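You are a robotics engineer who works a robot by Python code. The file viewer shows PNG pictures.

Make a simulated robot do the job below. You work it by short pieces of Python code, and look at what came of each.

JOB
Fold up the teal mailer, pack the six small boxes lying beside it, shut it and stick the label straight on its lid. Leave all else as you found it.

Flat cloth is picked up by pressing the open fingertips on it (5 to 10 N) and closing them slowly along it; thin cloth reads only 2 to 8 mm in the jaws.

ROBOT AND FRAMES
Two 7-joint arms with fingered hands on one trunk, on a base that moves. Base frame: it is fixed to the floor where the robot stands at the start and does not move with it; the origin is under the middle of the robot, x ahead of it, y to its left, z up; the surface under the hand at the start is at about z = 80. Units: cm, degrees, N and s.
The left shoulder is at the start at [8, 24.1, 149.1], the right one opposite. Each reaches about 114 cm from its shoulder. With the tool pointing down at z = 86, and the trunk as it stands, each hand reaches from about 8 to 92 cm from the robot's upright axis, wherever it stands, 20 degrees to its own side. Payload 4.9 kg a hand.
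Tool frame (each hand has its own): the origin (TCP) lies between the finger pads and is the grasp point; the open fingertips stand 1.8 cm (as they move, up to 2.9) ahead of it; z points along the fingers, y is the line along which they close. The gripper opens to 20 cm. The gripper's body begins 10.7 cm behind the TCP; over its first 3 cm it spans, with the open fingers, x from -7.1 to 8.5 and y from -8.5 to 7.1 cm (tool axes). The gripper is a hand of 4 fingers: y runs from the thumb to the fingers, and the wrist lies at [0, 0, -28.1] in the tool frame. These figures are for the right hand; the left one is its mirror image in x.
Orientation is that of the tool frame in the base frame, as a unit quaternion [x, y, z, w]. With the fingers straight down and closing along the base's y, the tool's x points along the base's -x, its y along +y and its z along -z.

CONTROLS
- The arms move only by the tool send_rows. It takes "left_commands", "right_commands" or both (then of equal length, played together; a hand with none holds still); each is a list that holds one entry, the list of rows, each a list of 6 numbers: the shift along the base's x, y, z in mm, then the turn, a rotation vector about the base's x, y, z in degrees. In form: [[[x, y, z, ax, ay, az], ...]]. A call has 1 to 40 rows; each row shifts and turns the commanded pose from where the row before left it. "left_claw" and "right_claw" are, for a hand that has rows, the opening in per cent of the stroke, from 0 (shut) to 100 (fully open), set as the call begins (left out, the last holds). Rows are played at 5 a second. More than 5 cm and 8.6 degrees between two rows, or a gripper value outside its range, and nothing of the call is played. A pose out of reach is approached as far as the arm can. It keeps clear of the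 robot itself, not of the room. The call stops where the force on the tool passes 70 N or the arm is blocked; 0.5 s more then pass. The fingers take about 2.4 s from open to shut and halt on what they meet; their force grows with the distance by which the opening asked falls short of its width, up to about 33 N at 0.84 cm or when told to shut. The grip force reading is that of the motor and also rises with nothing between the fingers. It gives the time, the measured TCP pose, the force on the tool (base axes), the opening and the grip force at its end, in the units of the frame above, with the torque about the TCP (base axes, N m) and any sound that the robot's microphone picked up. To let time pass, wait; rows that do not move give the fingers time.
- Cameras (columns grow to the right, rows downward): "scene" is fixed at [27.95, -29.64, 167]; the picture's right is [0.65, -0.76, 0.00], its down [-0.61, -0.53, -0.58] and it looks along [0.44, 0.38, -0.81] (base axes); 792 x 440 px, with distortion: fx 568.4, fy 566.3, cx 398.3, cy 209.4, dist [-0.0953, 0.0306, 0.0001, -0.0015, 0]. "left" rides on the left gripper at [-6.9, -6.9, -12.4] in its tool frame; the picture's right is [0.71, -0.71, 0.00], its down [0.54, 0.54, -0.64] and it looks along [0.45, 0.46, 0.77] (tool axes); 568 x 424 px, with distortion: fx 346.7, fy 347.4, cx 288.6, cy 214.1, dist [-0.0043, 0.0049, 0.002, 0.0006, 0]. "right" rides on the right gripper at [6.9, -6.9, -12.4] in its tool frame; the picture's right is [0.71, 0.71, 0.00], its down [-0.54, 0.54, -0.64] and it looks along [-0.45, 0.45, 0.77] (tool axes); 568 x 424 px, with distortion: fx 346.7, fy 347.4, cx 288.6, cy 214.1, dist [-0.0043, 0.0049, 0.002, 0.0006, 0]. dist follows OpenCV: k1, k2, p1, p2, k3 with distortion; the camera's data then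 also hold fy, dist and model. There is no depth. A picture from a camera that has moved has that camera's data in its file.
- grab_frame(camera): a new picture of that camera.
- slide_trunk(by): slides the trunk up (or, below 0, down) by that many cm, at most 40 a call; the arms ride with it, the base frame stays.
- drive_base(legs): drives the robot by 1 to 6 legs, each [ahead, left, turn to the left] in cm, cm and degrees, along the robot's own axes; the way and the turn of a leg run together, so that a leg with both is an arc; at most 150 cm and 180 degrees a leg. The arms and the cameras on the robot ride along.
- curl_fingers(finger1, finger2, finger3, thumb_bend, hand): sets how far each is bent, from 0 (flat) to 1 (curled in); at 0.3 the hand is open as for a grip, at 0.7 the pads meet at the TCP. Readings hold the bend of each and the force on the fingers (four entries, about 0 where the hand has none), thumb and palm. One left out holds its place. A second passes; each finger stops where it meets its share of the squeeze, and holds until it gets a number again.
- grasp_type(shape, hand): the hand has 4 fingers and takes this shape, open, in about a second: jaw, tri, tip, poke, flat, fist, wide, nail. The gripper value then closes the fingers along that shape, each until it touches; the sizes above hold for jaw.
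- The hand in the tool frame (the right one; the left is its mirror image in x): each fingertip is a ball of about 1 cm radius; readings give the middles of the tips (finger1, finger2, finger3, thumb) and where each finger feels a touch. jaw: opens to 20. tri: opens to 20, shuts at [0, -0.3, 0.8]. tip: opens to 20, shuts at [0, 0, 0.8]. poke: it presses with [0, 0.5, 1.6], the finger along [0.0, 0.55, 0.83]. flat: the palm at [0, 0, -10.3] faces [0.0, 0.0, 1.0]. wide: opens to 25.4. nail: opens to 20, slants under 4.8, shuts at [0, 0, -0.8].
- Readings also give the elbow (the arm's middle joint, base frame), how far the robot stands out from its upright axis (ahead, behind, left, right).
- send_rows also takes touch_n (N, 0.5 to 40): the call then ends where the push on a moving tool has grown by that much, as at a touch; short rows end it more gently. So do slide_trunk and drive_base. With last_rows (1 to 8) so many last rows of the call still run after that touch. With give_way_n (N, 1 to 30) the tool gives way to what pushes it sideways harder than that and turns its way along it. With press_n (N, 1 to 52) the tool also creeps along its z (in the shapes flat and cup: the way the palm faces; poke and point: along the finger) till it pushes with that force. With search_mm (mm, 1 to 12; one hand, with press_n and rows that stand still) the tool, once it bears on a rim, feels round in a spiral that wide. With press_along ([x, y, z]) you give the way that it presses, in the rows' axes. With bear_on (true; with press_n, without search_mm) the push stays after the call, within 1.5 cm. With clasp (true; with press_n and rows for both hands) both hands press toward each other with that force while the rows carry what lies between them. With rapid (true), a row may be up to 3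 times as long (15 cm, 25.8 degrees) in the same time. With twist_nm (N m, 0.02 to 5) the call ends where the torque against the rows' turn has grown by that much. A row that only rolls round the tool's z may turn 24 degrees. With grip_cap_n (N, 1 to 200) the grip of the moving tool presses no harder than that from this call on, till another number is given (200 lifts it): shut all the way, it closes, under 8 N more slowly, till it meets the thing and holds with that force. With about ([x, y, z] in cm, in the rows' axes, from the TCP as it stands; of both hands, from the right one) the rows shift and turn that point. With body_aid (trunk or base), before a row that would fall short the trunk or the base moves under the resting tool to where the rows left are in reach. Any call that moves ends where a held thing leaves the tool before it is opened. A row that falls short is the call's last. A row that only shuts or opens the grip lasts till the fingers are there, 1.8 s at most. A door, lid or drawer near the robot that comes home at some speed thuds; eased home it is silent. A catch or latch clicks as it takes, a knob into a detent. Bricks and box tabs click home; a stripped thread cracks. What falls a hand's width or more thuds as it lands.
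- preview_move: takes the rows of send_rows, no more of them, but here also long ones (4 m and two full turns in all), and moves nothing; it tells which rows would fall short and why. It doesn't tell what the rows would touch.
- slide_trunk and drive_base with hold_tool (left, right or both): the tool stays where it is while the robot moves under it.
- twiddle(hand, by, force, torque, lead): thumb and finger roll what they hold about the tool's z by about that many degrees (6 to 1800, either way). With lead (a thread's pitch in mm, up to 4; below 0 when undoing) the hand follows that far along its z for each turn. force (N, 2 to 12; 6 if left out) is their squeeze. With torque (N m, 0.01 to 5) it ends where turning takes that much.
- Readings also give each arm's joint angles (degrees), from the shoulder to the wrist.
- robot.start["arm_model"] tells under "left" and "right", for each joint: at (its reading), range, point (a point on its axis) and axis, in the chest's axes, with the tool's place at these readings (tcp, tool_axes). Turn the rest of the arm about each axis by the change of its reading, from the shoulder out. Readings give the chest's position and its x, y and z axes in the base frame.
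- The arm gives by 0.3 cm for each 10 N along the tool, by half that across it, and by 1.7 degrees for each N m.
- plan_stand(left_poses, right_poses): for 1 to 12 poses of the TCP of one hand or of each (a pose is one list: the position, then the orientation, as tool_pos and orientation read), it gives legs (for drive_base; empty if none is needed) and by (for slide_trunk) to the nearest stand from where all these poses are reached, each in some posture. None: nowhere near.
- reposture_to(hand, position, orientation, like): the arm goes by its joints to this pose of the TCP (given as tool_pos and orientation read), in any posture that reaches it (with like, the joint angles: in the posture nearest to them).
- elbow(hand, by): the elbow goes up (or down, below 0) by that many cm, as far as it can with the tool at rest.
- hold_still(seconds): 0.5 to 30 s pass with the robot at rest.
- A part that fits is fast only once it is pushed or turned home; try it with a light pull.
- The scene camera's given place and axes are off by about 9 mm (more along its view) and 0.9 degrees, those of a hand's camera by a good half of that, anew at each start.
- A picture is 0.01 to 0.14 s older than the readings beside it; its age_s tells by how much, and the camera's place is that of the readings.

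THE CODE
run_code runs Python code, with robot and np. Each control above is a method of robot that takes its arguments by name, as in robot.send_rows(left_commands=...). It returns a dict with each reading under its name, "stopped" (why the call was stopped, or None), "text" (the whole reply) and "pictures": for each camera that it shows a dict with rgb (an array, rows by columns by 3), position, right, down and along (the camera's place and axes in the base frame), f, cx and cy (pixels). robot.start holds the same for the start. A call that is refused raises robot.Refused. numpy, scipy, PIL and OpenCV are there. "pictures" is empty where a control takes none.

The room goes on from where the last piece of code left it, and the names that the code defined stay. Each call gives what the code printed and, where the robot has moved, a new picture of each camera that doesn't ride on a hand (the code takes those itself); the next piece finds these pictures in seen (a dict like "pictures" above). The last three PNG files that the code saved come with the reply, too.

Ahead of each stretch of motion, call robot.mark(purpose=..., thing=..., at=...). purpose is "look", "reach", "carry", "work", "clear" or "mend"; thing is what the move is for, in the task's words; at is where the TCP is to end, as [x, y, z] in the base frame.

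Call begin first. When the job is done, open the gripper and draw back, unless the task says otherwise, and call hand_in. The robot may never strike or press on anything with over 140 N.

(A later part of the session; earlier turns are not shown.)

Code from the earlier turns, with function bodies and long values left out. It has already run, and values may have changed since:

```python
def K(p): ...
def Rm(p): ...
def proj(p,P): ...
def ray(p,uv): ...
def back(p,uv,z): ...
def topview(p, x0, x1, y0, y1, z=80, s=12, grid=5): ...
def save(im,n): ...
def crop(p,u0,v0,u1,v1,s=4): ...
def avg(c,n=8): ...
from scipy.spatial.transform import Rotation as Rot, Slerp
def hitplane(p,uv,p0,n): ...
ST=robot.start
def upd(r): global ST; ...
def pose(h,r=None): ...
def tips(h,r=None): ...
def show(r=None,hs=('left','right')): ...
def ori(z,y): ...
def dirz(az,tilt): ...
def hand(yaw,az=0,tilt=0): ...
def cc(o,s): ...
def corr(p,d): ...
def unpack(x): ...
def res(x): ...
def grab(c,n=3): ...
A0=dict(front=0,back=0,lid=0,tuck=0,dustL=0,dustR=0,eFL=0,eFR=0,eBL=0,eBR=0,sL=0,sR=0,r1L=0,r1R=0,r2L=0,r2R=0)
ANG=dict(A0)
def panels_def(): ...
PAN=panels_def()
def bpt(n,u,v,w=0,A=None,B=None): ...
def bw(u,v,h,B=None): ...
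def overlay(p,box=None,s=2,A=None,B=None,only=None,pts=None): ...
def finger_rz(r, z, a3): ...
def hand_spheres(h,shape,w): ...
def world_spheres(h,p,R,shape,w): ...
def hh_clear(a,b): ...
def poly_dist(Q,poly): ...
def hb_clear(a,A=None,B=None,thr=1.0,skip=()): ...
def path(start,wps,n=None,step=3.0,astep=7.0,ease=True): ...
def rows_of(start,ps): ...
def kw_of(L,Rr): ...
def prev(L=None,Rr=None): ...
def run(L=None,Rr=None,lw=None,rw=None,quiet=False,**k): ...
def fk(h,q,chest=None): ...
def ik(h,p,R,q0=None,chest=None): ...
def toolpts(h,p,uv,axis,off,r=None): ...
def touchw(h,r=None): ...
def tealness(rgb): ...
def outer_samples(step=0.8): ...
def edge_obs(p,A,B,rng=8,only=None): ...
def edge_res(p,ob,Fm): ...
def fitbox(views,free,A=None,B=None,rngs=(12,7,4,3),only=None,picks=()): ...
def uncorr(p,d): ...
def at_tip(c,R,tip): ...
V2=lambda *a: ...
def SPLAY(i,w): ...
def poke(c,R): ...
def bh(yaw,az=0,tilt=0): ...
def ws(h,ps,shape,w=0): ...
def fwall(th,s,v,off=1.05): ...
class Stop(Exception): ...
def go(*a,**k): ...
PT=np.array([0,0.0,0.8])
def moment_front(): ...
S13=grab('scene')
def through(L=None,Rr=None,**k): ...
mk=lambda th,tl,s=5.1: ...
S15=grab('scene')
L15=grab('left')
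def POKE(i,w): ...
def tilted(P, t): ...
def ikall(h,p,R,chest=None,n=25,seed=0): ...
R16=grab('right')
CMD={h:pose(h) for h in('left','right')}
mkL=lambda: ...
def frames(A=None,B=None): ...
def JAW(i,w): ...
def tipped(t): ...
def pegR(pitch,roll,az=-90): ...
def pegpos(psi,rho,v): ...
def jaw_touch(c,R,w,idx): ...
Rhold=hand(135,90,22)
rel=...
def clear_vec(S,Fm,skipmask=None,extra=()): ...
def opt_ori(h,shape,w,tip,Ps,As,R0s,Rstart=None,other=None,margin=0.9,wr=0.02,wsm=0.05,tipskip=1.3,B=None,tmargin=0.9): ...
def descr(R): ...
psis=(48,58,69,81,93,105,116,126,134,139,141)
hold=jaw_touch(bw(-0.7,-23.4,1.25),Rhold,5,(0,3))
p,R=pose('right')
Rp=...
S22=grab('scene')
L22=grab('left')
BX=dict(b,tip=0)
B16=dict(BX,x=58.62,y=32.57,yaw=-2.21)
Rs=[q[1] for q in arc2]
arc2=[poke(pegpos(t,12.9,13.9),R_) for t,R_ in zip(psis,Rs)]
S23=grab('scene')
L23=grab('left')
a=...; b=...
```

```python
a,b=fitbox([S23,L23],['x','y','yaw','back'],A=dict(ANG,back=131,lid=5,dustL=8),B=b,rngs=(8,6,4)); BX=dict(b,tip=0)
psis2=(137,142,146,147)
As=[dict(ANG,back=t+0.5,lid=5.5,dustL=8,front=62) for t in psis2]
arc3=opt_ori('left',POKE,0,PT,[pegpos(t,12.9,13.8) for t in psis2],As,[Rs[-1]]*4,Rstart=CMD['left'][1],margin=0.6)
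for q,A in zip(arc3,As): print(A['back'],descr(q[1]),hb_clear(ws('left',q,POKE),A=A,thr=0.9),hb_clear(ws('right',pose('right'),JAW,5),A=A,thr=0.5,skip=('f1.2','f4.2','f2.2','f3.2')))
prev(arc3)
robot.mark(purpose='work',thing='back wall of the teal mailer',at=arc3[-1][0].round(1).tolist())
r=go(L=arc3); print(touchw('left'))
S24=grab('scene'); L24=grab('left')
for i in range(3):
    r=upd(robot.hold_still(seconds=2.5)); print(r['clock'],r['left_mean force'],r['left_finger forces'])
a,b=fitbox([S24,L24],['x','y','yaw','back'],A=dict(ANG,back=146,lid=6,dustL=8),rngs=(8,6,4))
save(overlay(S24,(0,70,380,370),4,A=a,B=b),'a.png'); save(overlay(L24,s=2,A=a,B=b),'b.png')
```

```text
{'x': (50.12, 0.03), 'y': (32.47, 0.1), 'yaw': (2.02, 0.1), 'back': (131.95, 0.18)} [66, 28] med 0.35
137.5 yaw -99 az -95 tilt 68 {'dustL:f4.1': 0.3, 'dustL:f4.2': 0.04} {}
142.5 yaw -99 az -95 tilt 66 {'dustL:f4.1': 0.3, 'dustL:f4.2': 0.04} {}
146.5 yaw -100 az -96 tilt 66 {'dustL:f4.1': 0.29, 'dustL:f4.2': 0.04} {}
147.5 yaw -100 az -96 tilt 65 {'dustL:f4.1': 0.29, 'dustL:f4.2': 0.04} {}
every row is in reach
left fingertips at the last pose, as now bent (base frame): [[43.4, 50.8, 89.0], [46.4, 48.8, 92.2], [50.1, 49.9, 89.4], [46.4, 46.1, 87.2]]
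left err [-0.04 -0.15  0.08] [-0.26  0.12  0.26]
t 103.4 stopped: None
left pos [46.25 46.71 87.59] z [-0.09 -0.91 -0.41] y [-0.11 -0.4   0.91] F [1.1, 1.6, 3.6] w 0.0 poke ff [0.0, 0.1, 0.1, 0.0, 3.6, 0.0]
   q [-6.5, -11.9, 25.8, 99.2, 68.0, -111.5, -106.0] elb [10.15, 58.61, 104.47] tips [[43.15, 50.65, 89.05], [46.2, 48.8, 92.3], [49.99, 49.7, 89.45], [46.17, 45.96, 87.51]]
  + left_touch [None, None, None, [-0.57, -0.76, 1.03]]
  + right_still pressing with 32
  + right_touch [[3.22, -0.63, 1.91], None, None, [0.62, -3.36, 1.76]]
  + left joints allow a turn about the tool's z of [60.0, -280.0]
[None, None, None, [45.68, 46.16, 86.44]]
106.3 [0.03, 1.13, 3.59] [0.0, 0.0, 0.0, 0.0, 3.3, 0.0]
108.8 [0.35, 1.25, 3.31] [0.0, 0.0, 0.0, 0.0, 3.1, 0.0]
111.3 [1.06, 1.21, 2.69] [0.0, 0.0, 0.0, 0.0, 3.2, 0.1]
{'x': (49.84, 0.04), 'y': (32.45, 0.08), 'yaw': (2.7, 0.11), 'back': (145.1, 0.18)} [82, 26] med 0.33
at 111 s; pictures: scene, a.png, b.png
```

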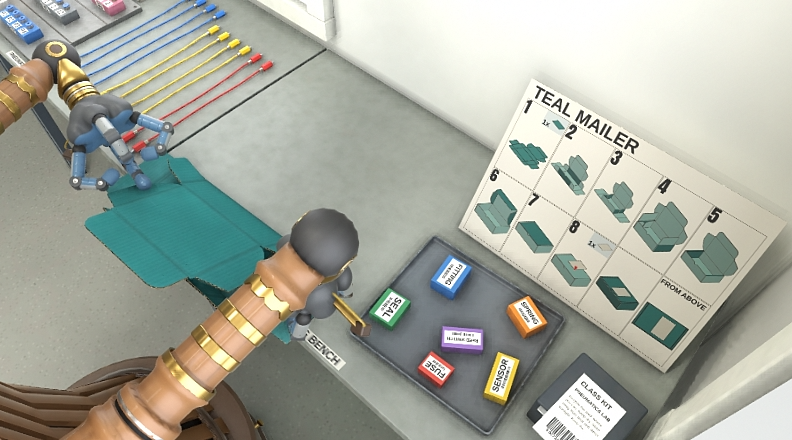

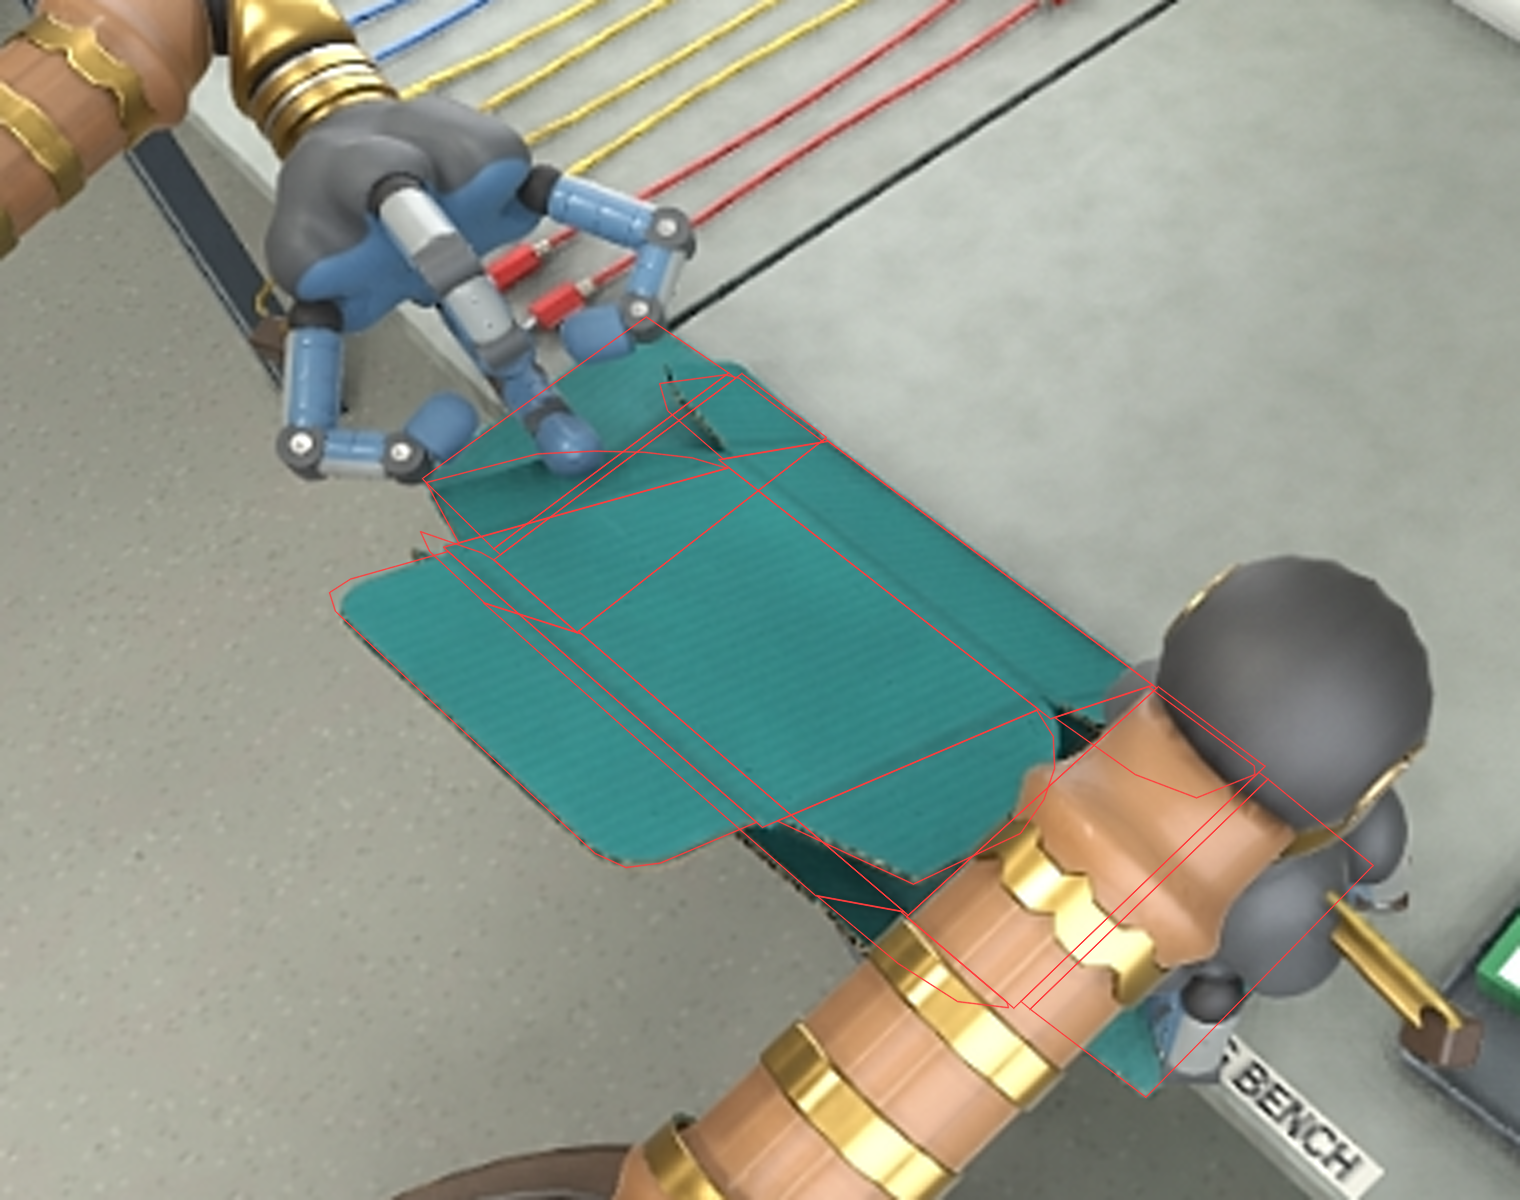

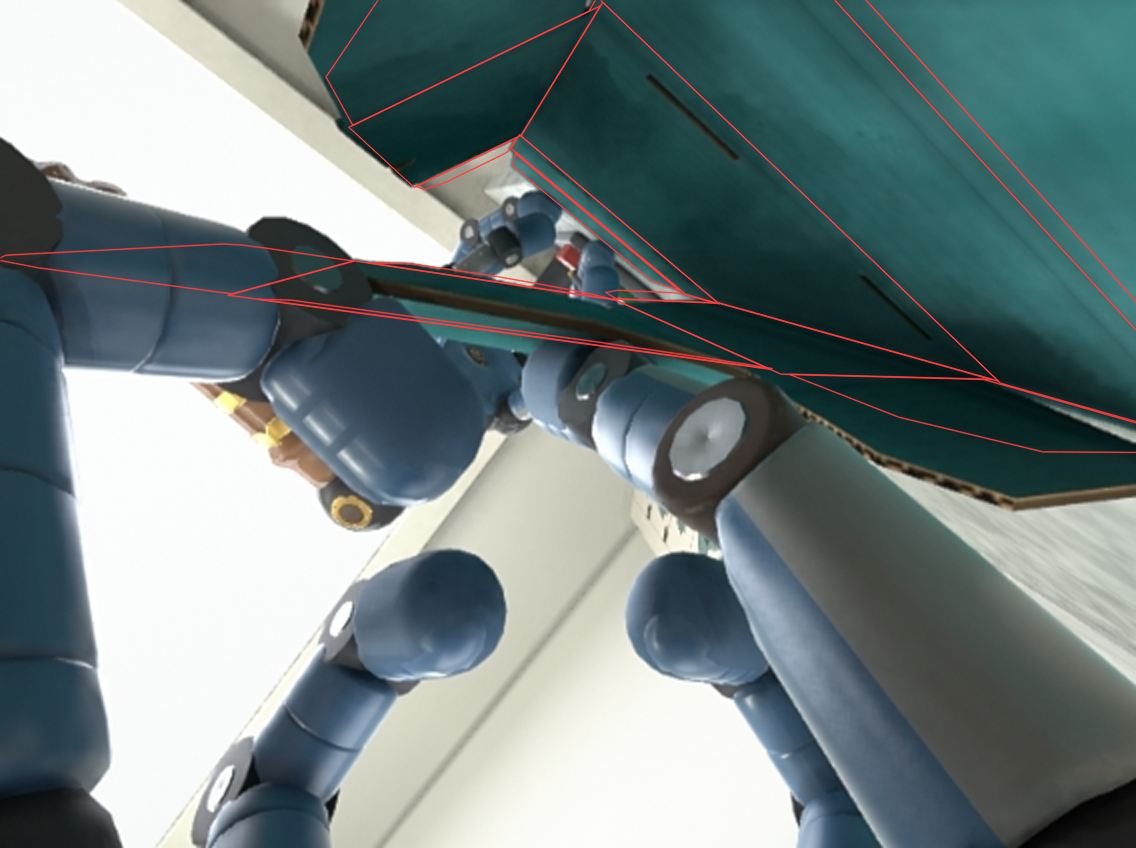

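```python
BX=dict(b,tip=0)
ps_=(142,134,124,113,102,92,83,76,71,67,65)
Rr_=[arc3[1][1],Rs[8],Rs[7],Rs[6],Rs[5],Rs[4],Rs[3],Rs[3],Rs[2],Rs[2],Rs[2]]
rel=[poke(pegpos(t,12.9,13.9),R_) for t,R_ in zip(ps_,Rr_)]
prev(rel)
robot.mark(purpose='clear',thing='back wall of the teal mailer',at=rel[-1][0].round(1).tolist())
r=go(L=rel); print(touchw('left'))
S25=grab('scene'); L25=grab('left')
a,b=fitbox([S25,L25],['x','y','yaw','back','lid','dustL','front','eFL','eBL'],A=dict(ANG,back=70,lid=8,dustL=8,front=61,eFL=-8,eBL=-5),rngs=(14,10,6,4))
save(overlay(S25,(50,0,430,370),4,A=a,B=b),'a.png'); save(overlay(L25,s=2,A=a,B=b),'b.png')
```

```text
every row is in reach
left fingertips at the last pose, as now bent (base frame): [[58.6, 51.4, 91.8], [61.8, 51.4, 95.4], [65.4, 51.7, 92.2], [62.2, 46.9, 91.9]]
left err [ 0.27 -0.23 -0.02] [-0.12 -0.   -0.18]
t 114.0 stopped: None
left pos [62.26 47.51 91.83] z [ 0.03 -1.   -0.01] y [-0.06 -0.01  1.  ] F [-0.6, -0.9, 0.5] w 0.0 poke ff [0.0, 0.0, 0.0, 0.0, 0.0, 0.0]
   q [-0.6, 9.2, 29.2, 68.9, 78.7, -114.3, -108.0] elb [26.09, 57.66, 105.74] tips [[58.67, 51.3, 91.73], [61.92, 51.3, 95.3], [65.57, 51.43, 92.15], [62.37, 46.71, 91.85]]
  + right_still pressing with 32
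  + right_touch [[3.32, -0.64, 1.84], None, None, [0.58, -3.51, 1.77]]
  + left joints allow a turn about the tool's z of [60.0, -280.0]
[]
{'x': (49.79, 0.05), 'y': (32.45, 0.04), 'yaw': (2.83, 0.08), 'back': (81.33, 0.44), 'lid': (0.6, 0.48), 'dustL': (1.91, 0.45), 'front': (62.73, 0.53), 'eFL': (20.42, 3.45), 'eBL': (-0.78, 0.94)} [128, 30] med 0.18
at 114 s; pictures: scene, a.png, b.png
```

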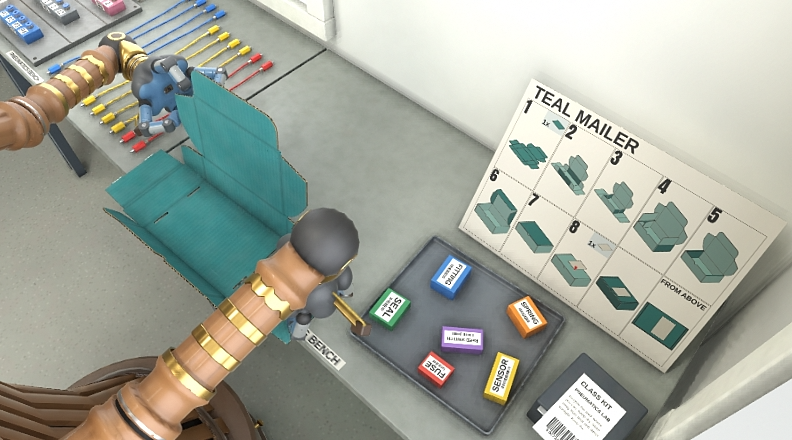

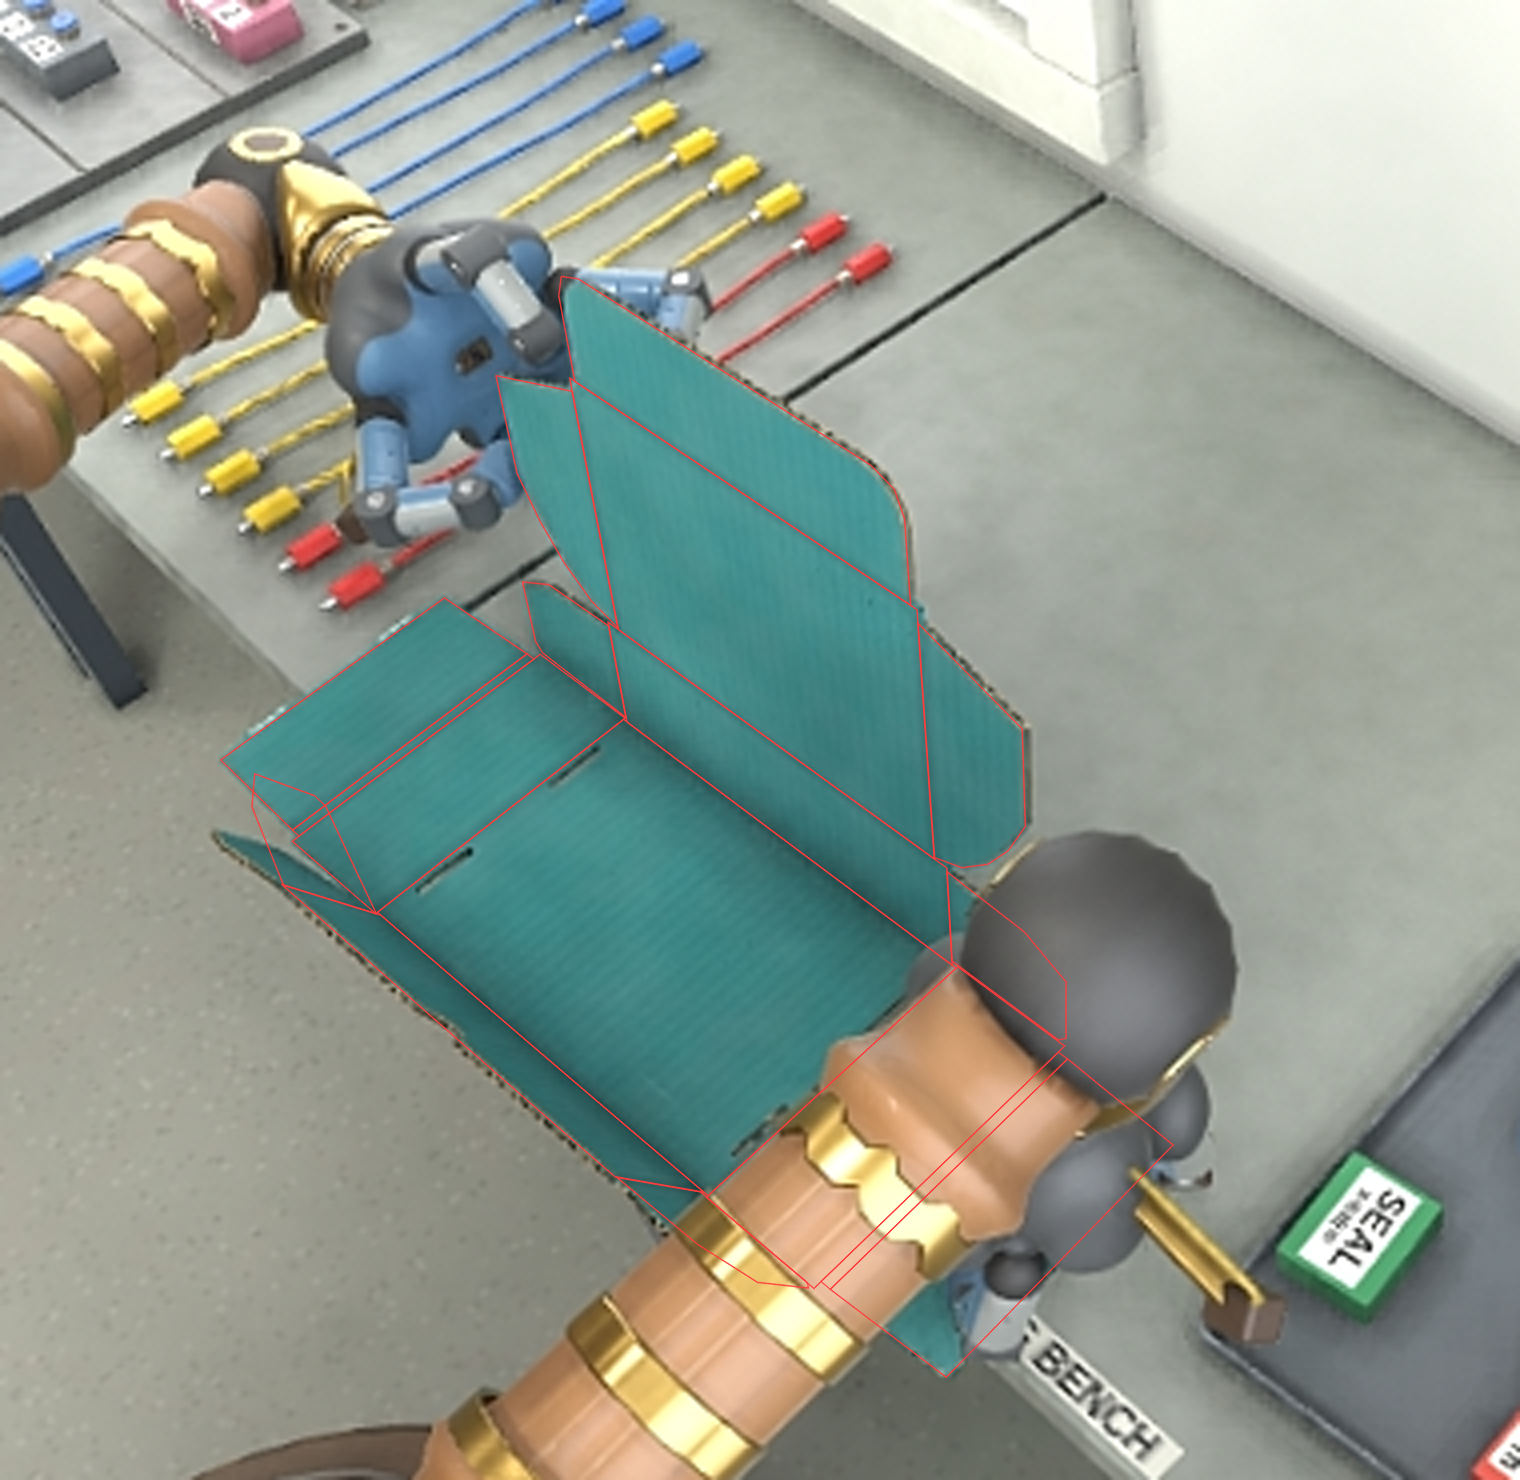

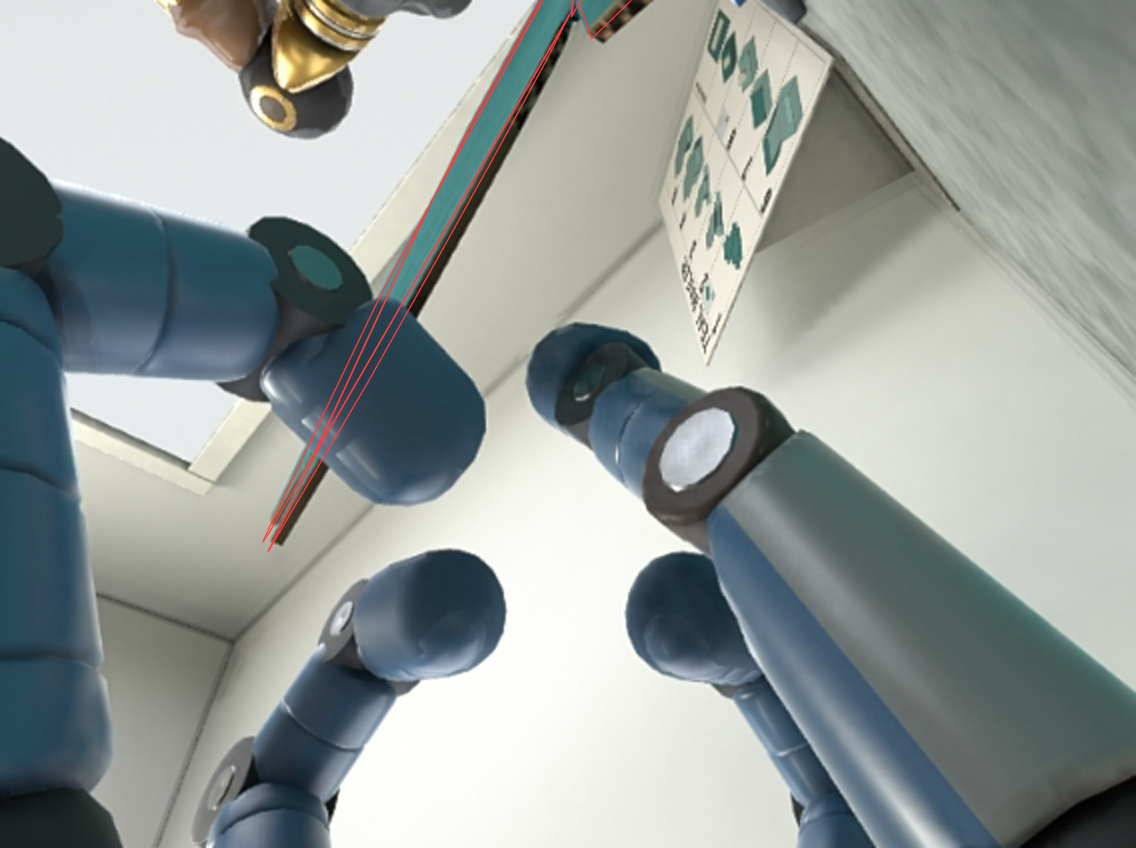

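```python
BX=dict(b,tip=0); ANG.update(back=81,lid=0.6,dustL=2,front=62.5,eFL=-10,eFR=-10,eBL=-1)
_cv=clear_vec
def clear_vec(S,Fm,skipmask=None):
    d,dt=_cv(S,Fm,skipmask); c=np.array(ST['robot x, y, heading'][:2])
    return d,np.minimum(dt,np.linalg.norm(S[:,:2]-c,axis=1)-S[:,3]-TORSO)
TORSO=17
RH=lambda w=5:ws('right',pose('right'),JAW,w)[0]
vv=-2.8
ths=(56,66,80,94,107,119,130,138,143,145)
Ps=[fwall(t,s,vv,0.9) for t,s in zip(ths,(5.3,5.3,5.2,5.2,5.1,5.1,5,5,4.9,4.9))]
As=[dict(ANG,front=max(t-1.5,62.5)) for t in ths]
arcF=opt_ori('left',POKE,0,PT,Ps,As,[hand(-35,-35,np.interp(t,[56,145],[46,36])) for t in ths],other=RH())
for q,A in zip(arcF,As): print(A['front'],descr(q[1]),hb_clear(ws('left',q,POKE),A=A,thr=0.8),hh_clear(ws('left',q,POKE),ws('right',pose('right'),JAW,5)))
p,R=CMD['left']
tr=path(CMD['left'],[(p+[-0.5,4.5,0.5],R),poke([55,53.5,93.5],hand(-80,-80,75)),poke([43,47,92.5],hand(-60,-60,58)),poke([37.8,36,87],hand(-45,-45,50)),arcF[0]],step=3.6)
print(len(tr),[hb_clear(ws('left',q,POKE),thr=1.2) for q in tr])
prev(tr+arcF[1:])
```

```text
62.5 yaw -49 az -65 tilt 31 {'front:f4.2': 0.36} (np.float64(11.11), 'f2.0', 'f2.0')
64.5 yaw -46 az -60 tilt 34 {'front:f4.1': 0.62, 'front:f4.2': -0.37} (np.float64(11.58), 'f2.1', 'f2.0')
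78.5 yaw -42 az -51 tilt 36 {'front:f4.2': -0.37} (np.float64(11.75), 'f2.1', 'f2.0')
92.5 yaw -40 az -45 tilt 37 {'front:f4.2': -0.37} (np.float64(11.78), 'f2.1', 'f2.0')
105.5 yaw -38 az -42 tilt 37 {'front:f4.2': -0.36} (np.float64(11.75), 'f2.1', 'f2.0')
117.5 yaw -37 az -40 tilt 37 {'front:f4.2': -0.36} (np.float64(11.55), 'f1.1', 'f2.0')
128.5 yaw -37 az -38 tilt 37 {'front:f4.2': -0.36} (np.float64(11.11), 'f1.1', 'f2.0')
136.5 yaw -36 az -37 tilt 37 {'front:f4.2': -0.36} (np.float64(10.78), 'f1.1', 'f2.0')
141.5 yaw -36 az -37 tilt 37 {'front:f4.2': -0.36} (np.float64(10.64), 'f1.1', 'f2.0')
143.5 yaw -36 az -37 tilt 37 {'front:f4.2': -0.36} (np.float64(10.57), 'f1.1', 'f2.0')
18 [{}, {}, {}, {}, {}, {}, {}, {}, {}, {}, {}, {}, {'front:f4.2': 1.03}, {'front:f4.2': 0.55}, {'front:f4.2': 0.5}, {'front:f3.2': 1.05, 'front:f4.2': 0.63}, {'front:f3.2': 0.87, 'front:f4.2': 0.53}, {'front:f3.2': 0.89, 'front:f4.1': 1.04, 'front:f4.2': 0.36}]
left hand would fall short: row 9, 10, 11, 12, 13 (row 9: joint 1, 3 at its end (1 is at the shoulder); short by 2.4 cm and 5.0 degrees; another posture of the arm reaches the last pose; with body_aid the robot looks for a place from which the rows are in reach)
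left fingertips at the last pose, as now bent (base frame): [[41.9, 28.3, 87.6], [46.2, 29.4, 89.5], [45.9, 33.8, 87.5], [46.2, 29.4, 83.8]]
at 114 s; pictures: scene
```

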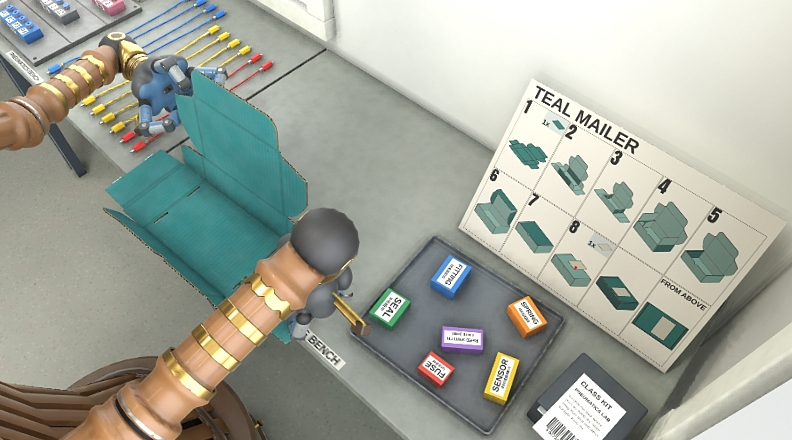

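```python
robot.mark(purpose='clear',thing='lid of the teal mailer',at=[60,54,93])
r=go(L=path(CMD['left'],[(p+[-0.3,3.5,0.4],R),(p+[-2,6.5,1.2],hand(-85,-85,80))],step=2.5))
robot.mark(purpose='reach',thing='front wall of the teal mailer',at=[50,54,93])
r=upd(robot.drive_base(legs=[[-10,0,0]],hold_tool='right')); show(r); print(r['robot x, y, heading'])
CMD={h:pose(h) for h in('left','right')}
S26=grab('scene'); L26=grab('left')
a,b=fitbox([S26,L26],['x','y','yaw','back','front'],rngs=(8,6,4))
BX=dict(b,tip=0); ANG.update(back=a['back'])
Ps=[fwall(t,s,vv,0.9) for t,s in zip(ths,(5.3,5.3,5.2,5.2,5.1,5.1,5,5,4.9,4.9))]
As=[dict(ANG,front=max(t-1.5,62.5)) for t in ths]
arcF=opt_ori('left',POKE,0,PT,Ps,As,[hand(-25,-25,np.interp(t,[56,145],[46,36])) for t in ths],other=RH())
for q,A in zip(arcF,As): print(A['front'],descr(q[1]),hb_clear(ws('left',q,POKE),A=A,thr=0.8),hh_clear(ws('left',q,POKE),ws('right',pose('right'),JAW,5)))
tr=path(CMD['left'],[poke([42,47.5,92.5],hand(-58,-58,60)),poke([36.8,37,87.5],hand(-38,-38,50)),arcF[0]],step=3.6)
print(len(tr),[hb_clear(ws('left',q,POKE),thr=1.2) for q in tr])
prev(tr+arcF[1:])
save(overlay(S26,(50,0,430,370),4,A=a,B=b),'a.png'); save(overlay(L26,s=2,A=a,B=b),'b.png')
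```

```text
left err [ 0.17 -0.02  0.06] [-0.01 -0.04  0.12]
t 115.5 stopped: None
left pos [60.16 54.22 93.11] z [ 0.09 -0.98 -0.17] y [ 0.01 -0.17  0.98] F [-0.3, -0.4, -0.5] w 0.0 poke ff [0.1, 0.0, 0.0, 0.0, 0.0, 0.0]
   q [26.1, 5.7, 5.9, 80.3, 76.2, -115.2, -99.4] elb [22.69, 60.11, 104.83] tips [[56.36, 57.73, 93.84], [59.85, 57.39, 97.16], [63.26, 58.25, 93.85], [60.32, 53.44, 92.99]]
  + right_still pressing with 32
  + right_touch [[3.28, -0.54, 1.96], None, None, [0.61, -3.48, 1.9]]
  + left joints allow a turn about the tool's z of [70.0, -270.0]
t 118.1 stopped: None
left pos [50.17 54.32 93.07] z [ 0.09 -0.98 -0.17] y [ 0.01 -0.17  0.99] F [-0.3, -0.3, 0.9] w 0.0 poke ff [0.0, 0.0, 0.1, 0.0, 0.0, 0.0]
   q [26.0, 5.7, 5.9, 80.3, 76.3, -115.2, -99.4] elb [12.72, 60.19, 105.05] tips [[46.37, 57.83, 93.8], [49.86, 57.5, 97.12], [53.27, 58.35, 93.81], [50.33, 53.54, 92.95]]
right pos [50.73 11.27 83.12] z [ 0.01  0.36 -0.93] y [-0.71  0.66  0.25] F [1.7, 2.5, 33.7] w 4.91 jaw ff [20.3, 0.0, 0.1, 0.0, 13.3, 0.0]
   q [-21.3, 0.6, 30.1, 101.9, 21.3, -104.4, -138.9] elb [9.67, 7.35, 104.51] tips [[48.18, 9.3, 81.49], [48.23, 13.8, 83.21], [53.2, 13.93, 83.16], [53.09, 9.4, 81.55]]
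  + right_still pressing with 32
  + right_touch [[3.3, -0.45, 1.95], None, None, [0.66, -3.52, 1.87]]
[-2.96, 31.88, 0.0]
{'x': (49.76, 0.03), 'y': (32.24, 0.04), 'yaw': (2.82, 0.06), 'back': (81.19, 0.1), 'front': (63.25, 0.42)} [132, 89] med 0.35
62.5 yaw -26 az -13 tilt 40 {'front:f4.2': 0.36} (np.float64(11.72), 'f2.1', 'f2.0')
64.5 yaw -26 az -17 tilt 40 {'front:f4.2': -0.37} (np.float64(11.92), 'f2.1', 'f2.0')
78.5 yaw -26 az -19 tilt 40 {'front:f4.2': -0.37} (np.float64(11.84), 'f2.1', 'f2.0')
92.5 yaw -26 az -21 tilt 40 {'front:f4.2': -0.37} (np.float64(11.14), 'f1.1', 'f2.0')
105.5 yaw -25 az -22 tilt 40 {'front:f4.2': -0.36} (np.float64(10.46), 'f1.1', 'f2.0')
117.5 yaw -25 az -23 tilt 39 {'front:f4.2': -0.36} (np.float64(9.85), 'f1.1', 'f2.0')
128.5 yaw -25 az -24 tilt 38 {'front:f4.2': -0.36} (np.float64(9.3), 'f1.0', 'f2.0')
136.5 yaw -25 az -24 tilt 38 {'front:f4.2': -0.36} (np.float64(8.88), 'f1.0', 'f2.0')
141.5 yaw -25 az -24 tilt 37 {'front:f4.2': -0.36} (np.float64(8.71), 'f1.0', 'f2.0')
143.5 yaw -25 az -24 tilt 37 {'front:f4.2': -0.36} (np.float64(8.62), 'f1.0', 'f2.0')
14 [{}, {}, {}, {}, {}, {}, {}, {}, {}, {}, {}, {'front:f4.2': 0.88}, {'front:f4.2': 0.61}, {'front:f3.1': 0.89, 'front:f3.2': 0.99, 'front:f4.2': 0.36}]
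left hand would fall short: row 11, 12, 13, 14, 15, 16, 17 (row 11: the arm would meet the other arm; short by 2.6 cm and 6.0 degrees; another posture of the arm reaches the last pose; with body_aid the robot looks for a place from which the rows are in reach)
left fingertips at the last pose, as now bent (base frame): [[42.0, 27.3, 87.4], [45.9, 29.2, 89.4], [44.8, 33.5, 87.5], [46.0, 29.2, 83.7]]
at 118 s; pictures: scene, a.png, b.png
```

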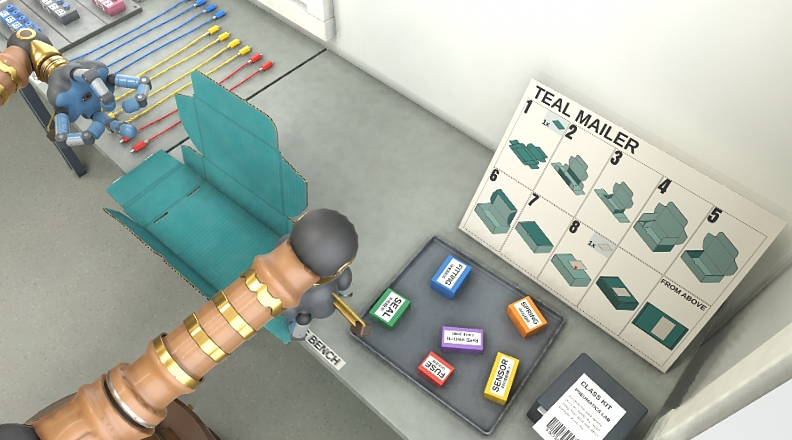

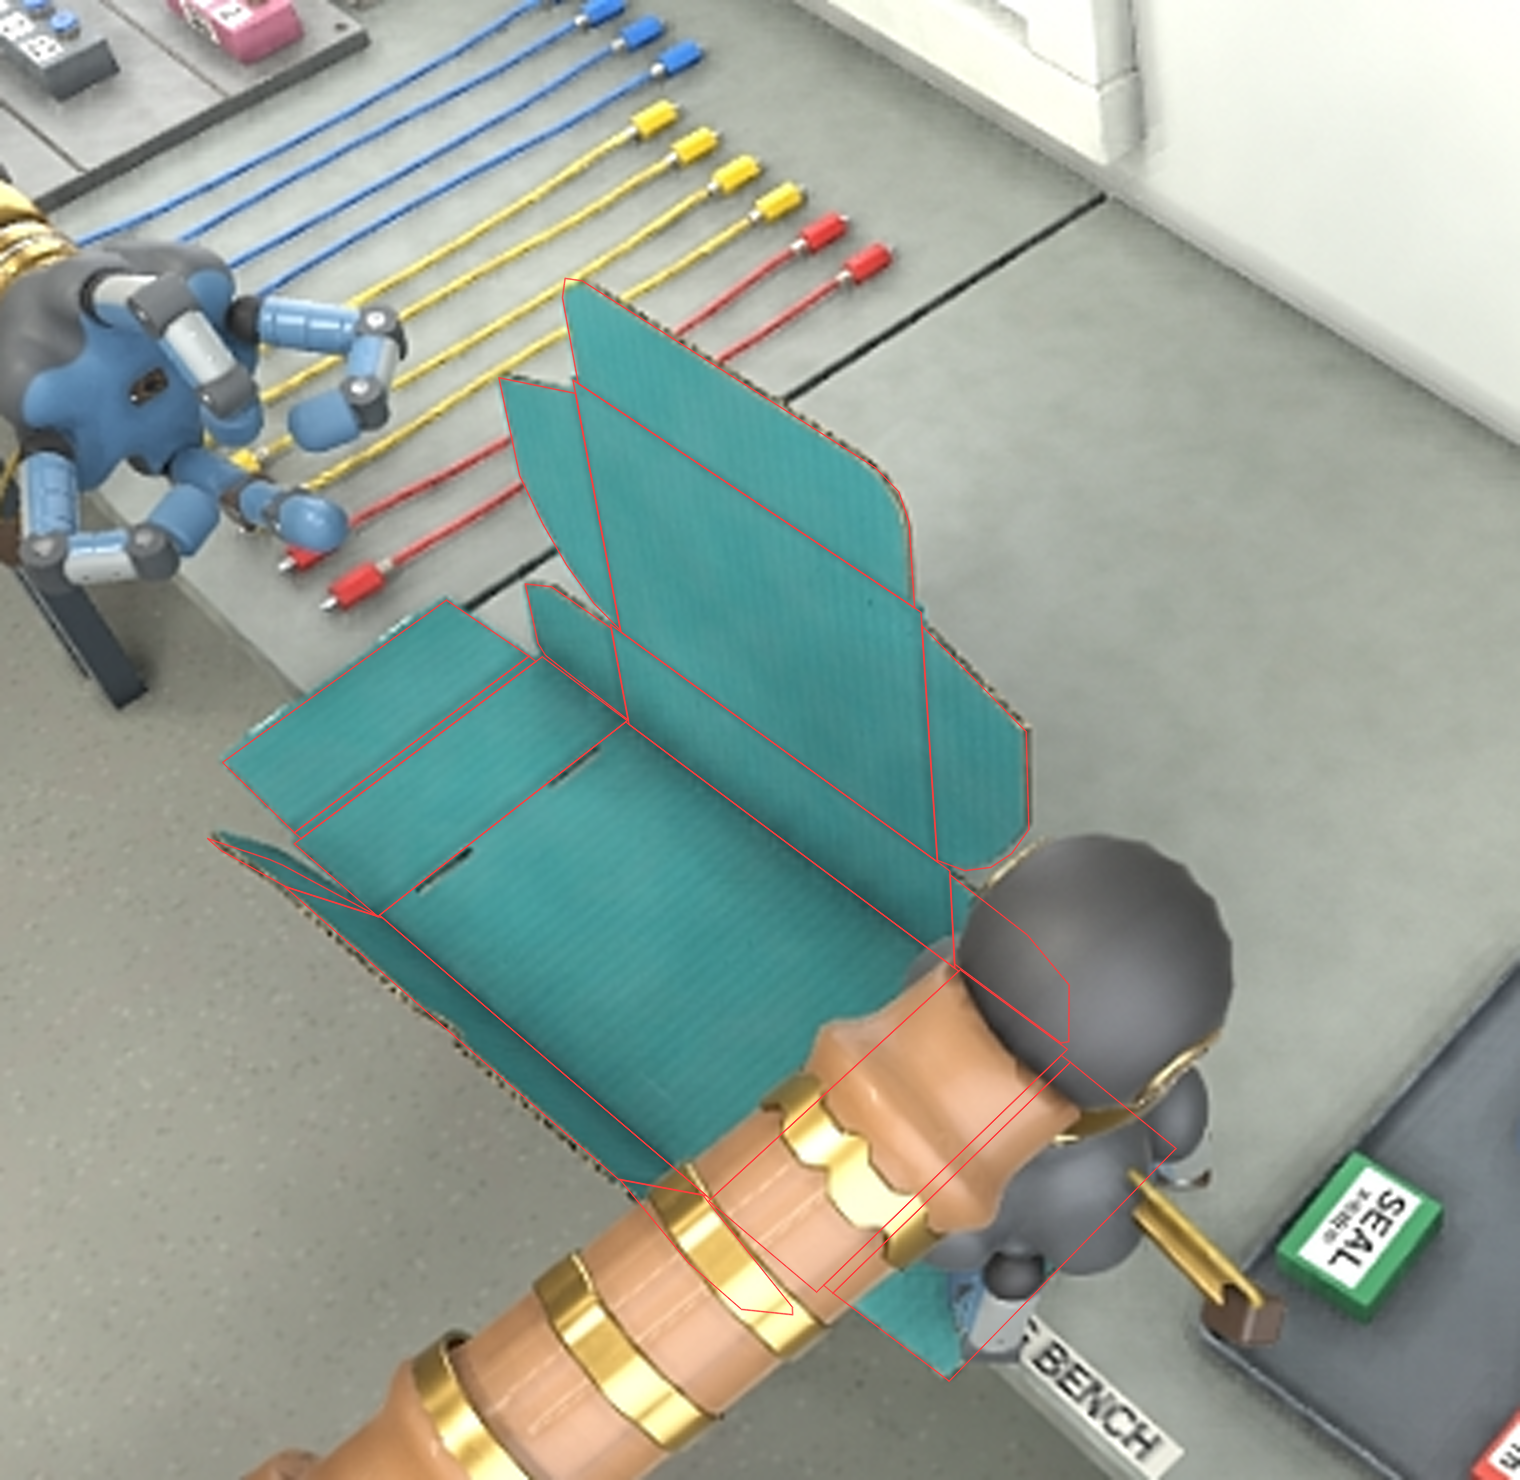

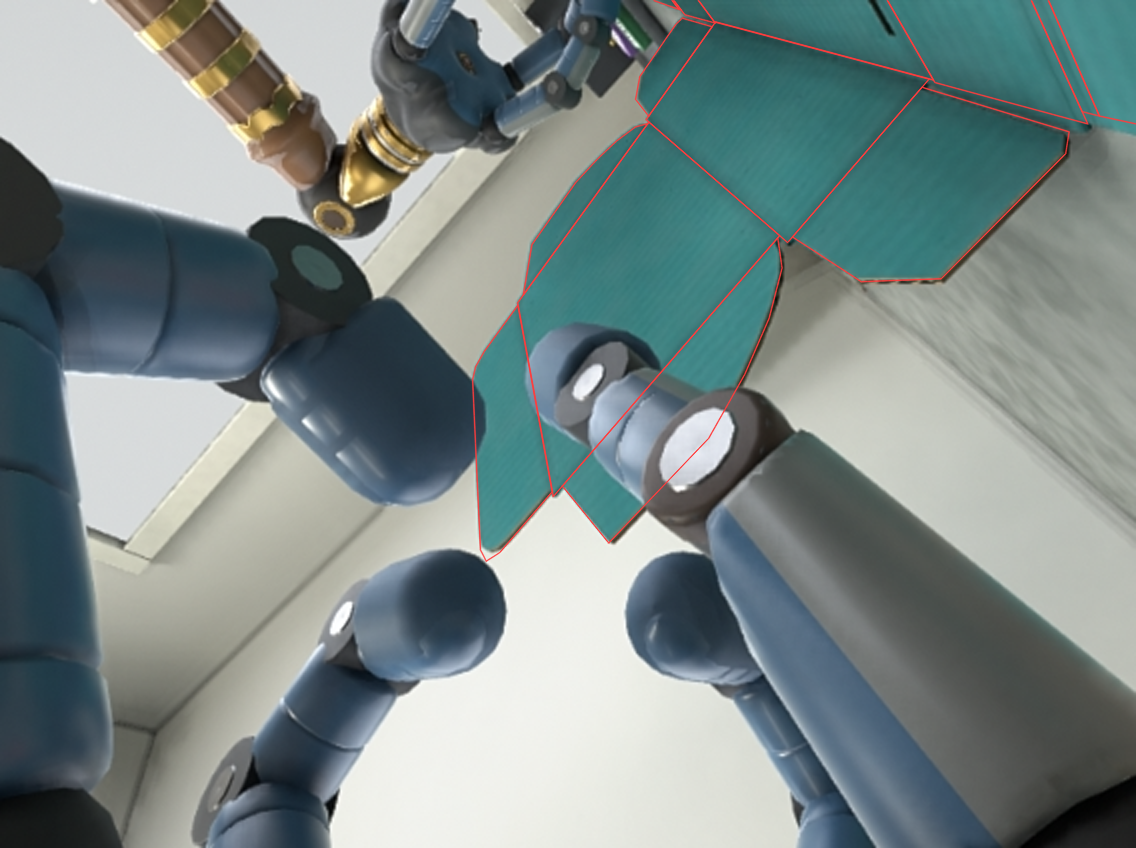

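```python
q0=np.array(ST['left_joint angles'])
def jpath(h,q0,q1,shape,w=0,n=11,A=None):
    out=[]
    for t in np.linspace(0,1,n):
        p_,R_,pts=fk(h,q0+(q1-q0)*t); S=ws(h,(p_,Rot.from_matrix(R_)),shape,w); d,dt=clear_vec(S[0],frames(A)); out.append((p_,d.min(),dt.min(),pts[3]))
    return out
for tgt in (poke([36.5,38,89],hand(-35,-30,46)),poke([41,47,93],hand(-50,-50,55))):
    print('target',tgt[0])
    for j1 in(-85,-70,-55,-40,-25):
        q1,e=ik('left',*tgt,q0=[j1,-25,25,118,10,-70,20])
        o=jpath('left',q0,q1,POKE); print(q1.round(),round(e,2),'box',round(min(x[1] for x in o),1),'tab',round(min(x[2] for x in o),1),[x[0].round().tolist() for x in o[2:-1:2]],o[-1][3].round())
for k in(5,7,9,10): prev(tr[:k])
```

```text
target [36.   38.29 89.56]
[-68. -44.  15. 131. -15. -49.  32.] 0.0 box -2.3 tab -2.8 [[45.0, 43.0, 83.0], [38.0, 40.0, 76.0], [35.0, 41.0, 74.0], [35.0, 42.0, 79.0]] [ -5.  82. 114.]
[-61. -43.  12. 131. -13. -47.  25.] 0.0 box -1.3 tab -4.0 [[45.0, 44.0, 84.0], [39.0, 40.0, 77.0], [36.0, 41.0, 75.0], [36.0, 41.0, 80.0]] [ -7.  80. 114.]
[-54. -42.  10. 131. -10. -46.  19.] 0.0 box -1.3 tab -3.4 [[46.0, 44.0, 84.0], [40.0, 40.0, 77.0], [37.0, 40.0, 76.0], [36.0, 41.0, 80.0]] [-10.  78. 113.]
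[-48. -41.   7. 131.  -7. -46.  12.] 0.0 box -1.2 tab -3.2 [[46.0, 44.0, 84.0], [41.0, 40.0, 78.0], [38.0, 40.0, 76.0], [37.0, 40.0, 80.0]] [-12.  76. 113.]
[-41. -41.   5. 131.  -5. -45.   6.] 0.0 box -1.3 tab -2.6 [[47.0, 45.0, 84.0], [42.0, 41.0, 78.0], [39.0, 40.0, 77.0], [37.0, 40.0, 81.0]] [-14.  73. 113.]
target [40.58 47.5  93.46]
[-82. -64.  33. 127.  17. -16.  17.] 0.0 box -1.4 tab -0.3 [[44.0, 42.0, 82.0], [35.0, 42.0, 74.0], [32.0, 48.0, 72.0], [36.0, 53.0, 79.0]] [  2.  95. 127.]
[-82. -64.  33. 127.  20. -16.  14.] 0.0 box -1.5 tab -4.6 [[44.0, 43.0, 82.0], [35.0, 41.0, 74.0], [32.0, 48.0, 73.0], [36.0, 53.0, 79.0]] [  2.  95. 126.]
[-81. -63.  34. 127.  22. -17.  11.] 0.0 box -1.5 tab -4.2 [[44.0, 43.0, 83.0], [36.0, 41.0, 75.0], [32.0, 47.0, 73.0], [36.0, 52.0, 80.0]] [  1.  94. 126.]
[-80. -63.  34. 127.  25. -17.   8.] 0.0 box -1.3 tab -3.8 [[44.0, 43.0, 83.0], [36.0, 41.0, 75.0], [32.0, 47.0, 73.0], [36.0, 52.0, 80.0]] [  1.  94. 126.]
[-46. -44.  33. 127.  58. -43. -46.] 0.0 box -1.2 tab 3.7 [[48.0, 46.0, 89.0], [44.0, 43.0, 86.0], [41.0, 43.0, 85.0], [40.0, 46.0, 87.0]] [-13.  78. 115.]
every row is in reach
left fingertips at the last pose, as now bent (base frame): [[38.2, 50.9, 94.8], [42.0, 51.0, 97.7], [44.2, 54.1, 94.7], [43.2, 48.8, 92.6]]
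every row is in reach
left fingertips at the last pose, as now bent (base frame): [[35.0, 46.1, 94.3], [38.9, 46.6, 97.1], [40.4, 50.2, 94.3], [40.1, 45.0, 91.7]]
every row is in reach
left fingertips at the last pose, as now bent (base frame): [[32.2, 39.4, 91.7], [36.1, 40.5, 94.3], [36.8, 44.4, 91.6], [37.2, 39.4, 88.7]]
every row is in reach
left fingertips at the last pose, as now bent (base frame): [[31.9, 36.2, 90.4], [35.7, 37.5, 93.0], [36.0, 41.6, 90.5], [36.8, 36.7, 87.4]]
at 118 s; pictures: scene
```

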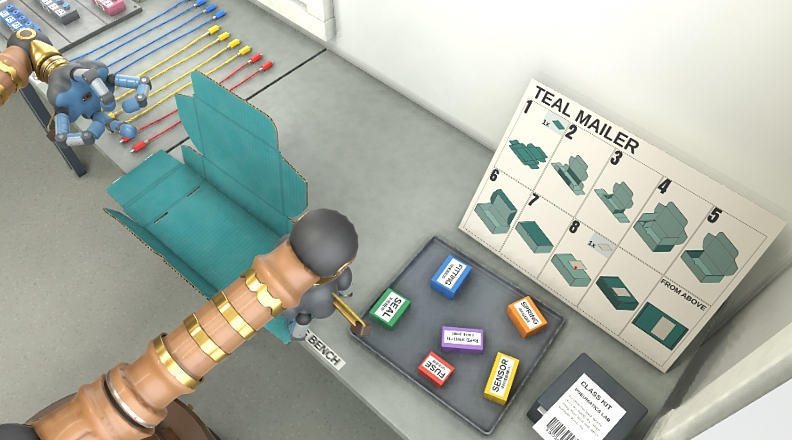

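```python
print(BX,ANG)
print(PAN)
ps=grab('scene'); save(ps['rgb'],'s.png') if False else None
print(ps.keys())
```

```text
{'x': 49.76376820830675, 'y': 32.24086874721439, 'z': 80.15, 'yaw': 2.818407438750321, 'tip': 0} {'front': 62.5, 'back': 81.19231772412313, 'lid': 0.6, 'tuck': 0, 'dustL': 2, 'dustR': 0, 'eFL': -10, 'eFR': -10, 'eBL': -1, 'eBR': 0, 'sL': 0, 'sR': 0, 'r1L': 0, 'r1R': 0, 'r2L': 0, 'r2R': 0}
{'base': (None, None, None, [(-7.4, -11.5), (7.4, -11.5), (7.4, 11.5), (-7.4, 11.5)]), 'front': ('base', (-7.4, 0), (0, 1), [(-7.4, -11.25), (-7.4, 11.25), (-13.8, 11.25), (-13.8, -11.25)]), 'back': ('base', (7.4, 0), (0, -1), [(7.4, -11.25), (7.4, 11.25), (13.95, 11.25), (13.95, -11.25)]), 'lid': ('back', (13.95, 0), (0, -1), [(13.95, -10.5), (13.95, 10.5), (28.35, 10.5), (28.35, -10.5)]), 'tuck': ('lid', (28.35, 0), (0, -1), [(28.35, -10.15), (28.35, 10.15), (32.65, 10.15), (33.8, 9.7), (34.25, 8.5), (34.25, -8.5), (33.8, -9.7), (32.65, -10.15)]), 'dustL': ('lid', (0, 10.5), (1, 0), [(14.049999999999999, 10.5), (14.7, 12.2), (16.15, 13.8), (17.95, 15.05), (20.2, 16.08), (25.7, 16.05), (27.650000000000002, 10.5)]), 'eFL': ('front', (0, 11.25), (1, 0), [(-7.7, 11.25), (-7.7, 17.8), (-8.2, 18.27), (-12.11, 18.27), (-13.42, 15.86), (-13.7, 11.25)]), 'eBL': ('back', (0, 11.25), (1, 0), [(7.7, 11.25), (7.7, 17.8), (8.2, 18.27), (12.11, 18.27), (13.42, 15.86), (13.7, 11.25)]), 'sL': ('base', (0, 11.5), (1, 0), [(-7.5, 11.5), (7.5, 11.5), (7.5, 18.1), (-7.5, 18.1)]), 'r1L': ('sL', (0, 18.1), (1, 0), [(-7.1, 18.1), (7.1, 18.1), (7.1, 18.650000000000002), (-7.1, 18.650000000000002)]), 'r2L': ('r1L', (0, 18.650000000000002), (1, 0), [(-7.1, 18.650000000000002), (7.1, 18.650000000000002), (6.82, 25.07), (-6.82, 25.07)]), 'dustR': ('lid', (0, -10.5), (-1, 0), [(14.049999999999999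, -10.5), (14.7, -12.2), (16.15, -13.8), (17.95, -15.05), (20.2, -16.08), (25.7, -16.05), (27.650000000000002, -10.5)]), 'eFR': ('front', (0, -11.25), (-1, 0), [(-7.7, -11.25), (-7.7, -17.8), (-8.2, -18.27), (-12.11, -18.27), (-13.42, -15.86), (-13.7, -11.25)]), 'eBR': ('back', (0, -11.25), (-1, 0), [(7.7, -11.25), (7.7, -17.8), (8.2, -18.27), (12.11, -18.27), (13.42, -15.86), (13.7, -11.25)]), 'sR': ('base', (0, -11.5), (-1, 0), [(-7.5, -11.5), (7.5, -11.5), (7.5, -18.1), (-7.5, -18.1)]), 'r1R': ('sR', (0, -18.1), (-1, 0), [(-7.1, -18.1), (7.1, -18.1), (7.1, -18.650000000000002), (-7.1, -18.650000000000002)]), 'r2R': ('r1R', (0, -18.650000000000002), (-1, 0), [(-7.1, -18.650000000000002), (7.1, -18.650000000000002), (6.82, -25.07), (-6.82, -25.07)])}
dict_keys(['position', 'right', 'down', 'along', 'f', 'cx', 'cy', 'fy', 'dist', 'model', 'age_s', 'rgb'])
at 118 s; pictures: none, as the robot has not moved
```

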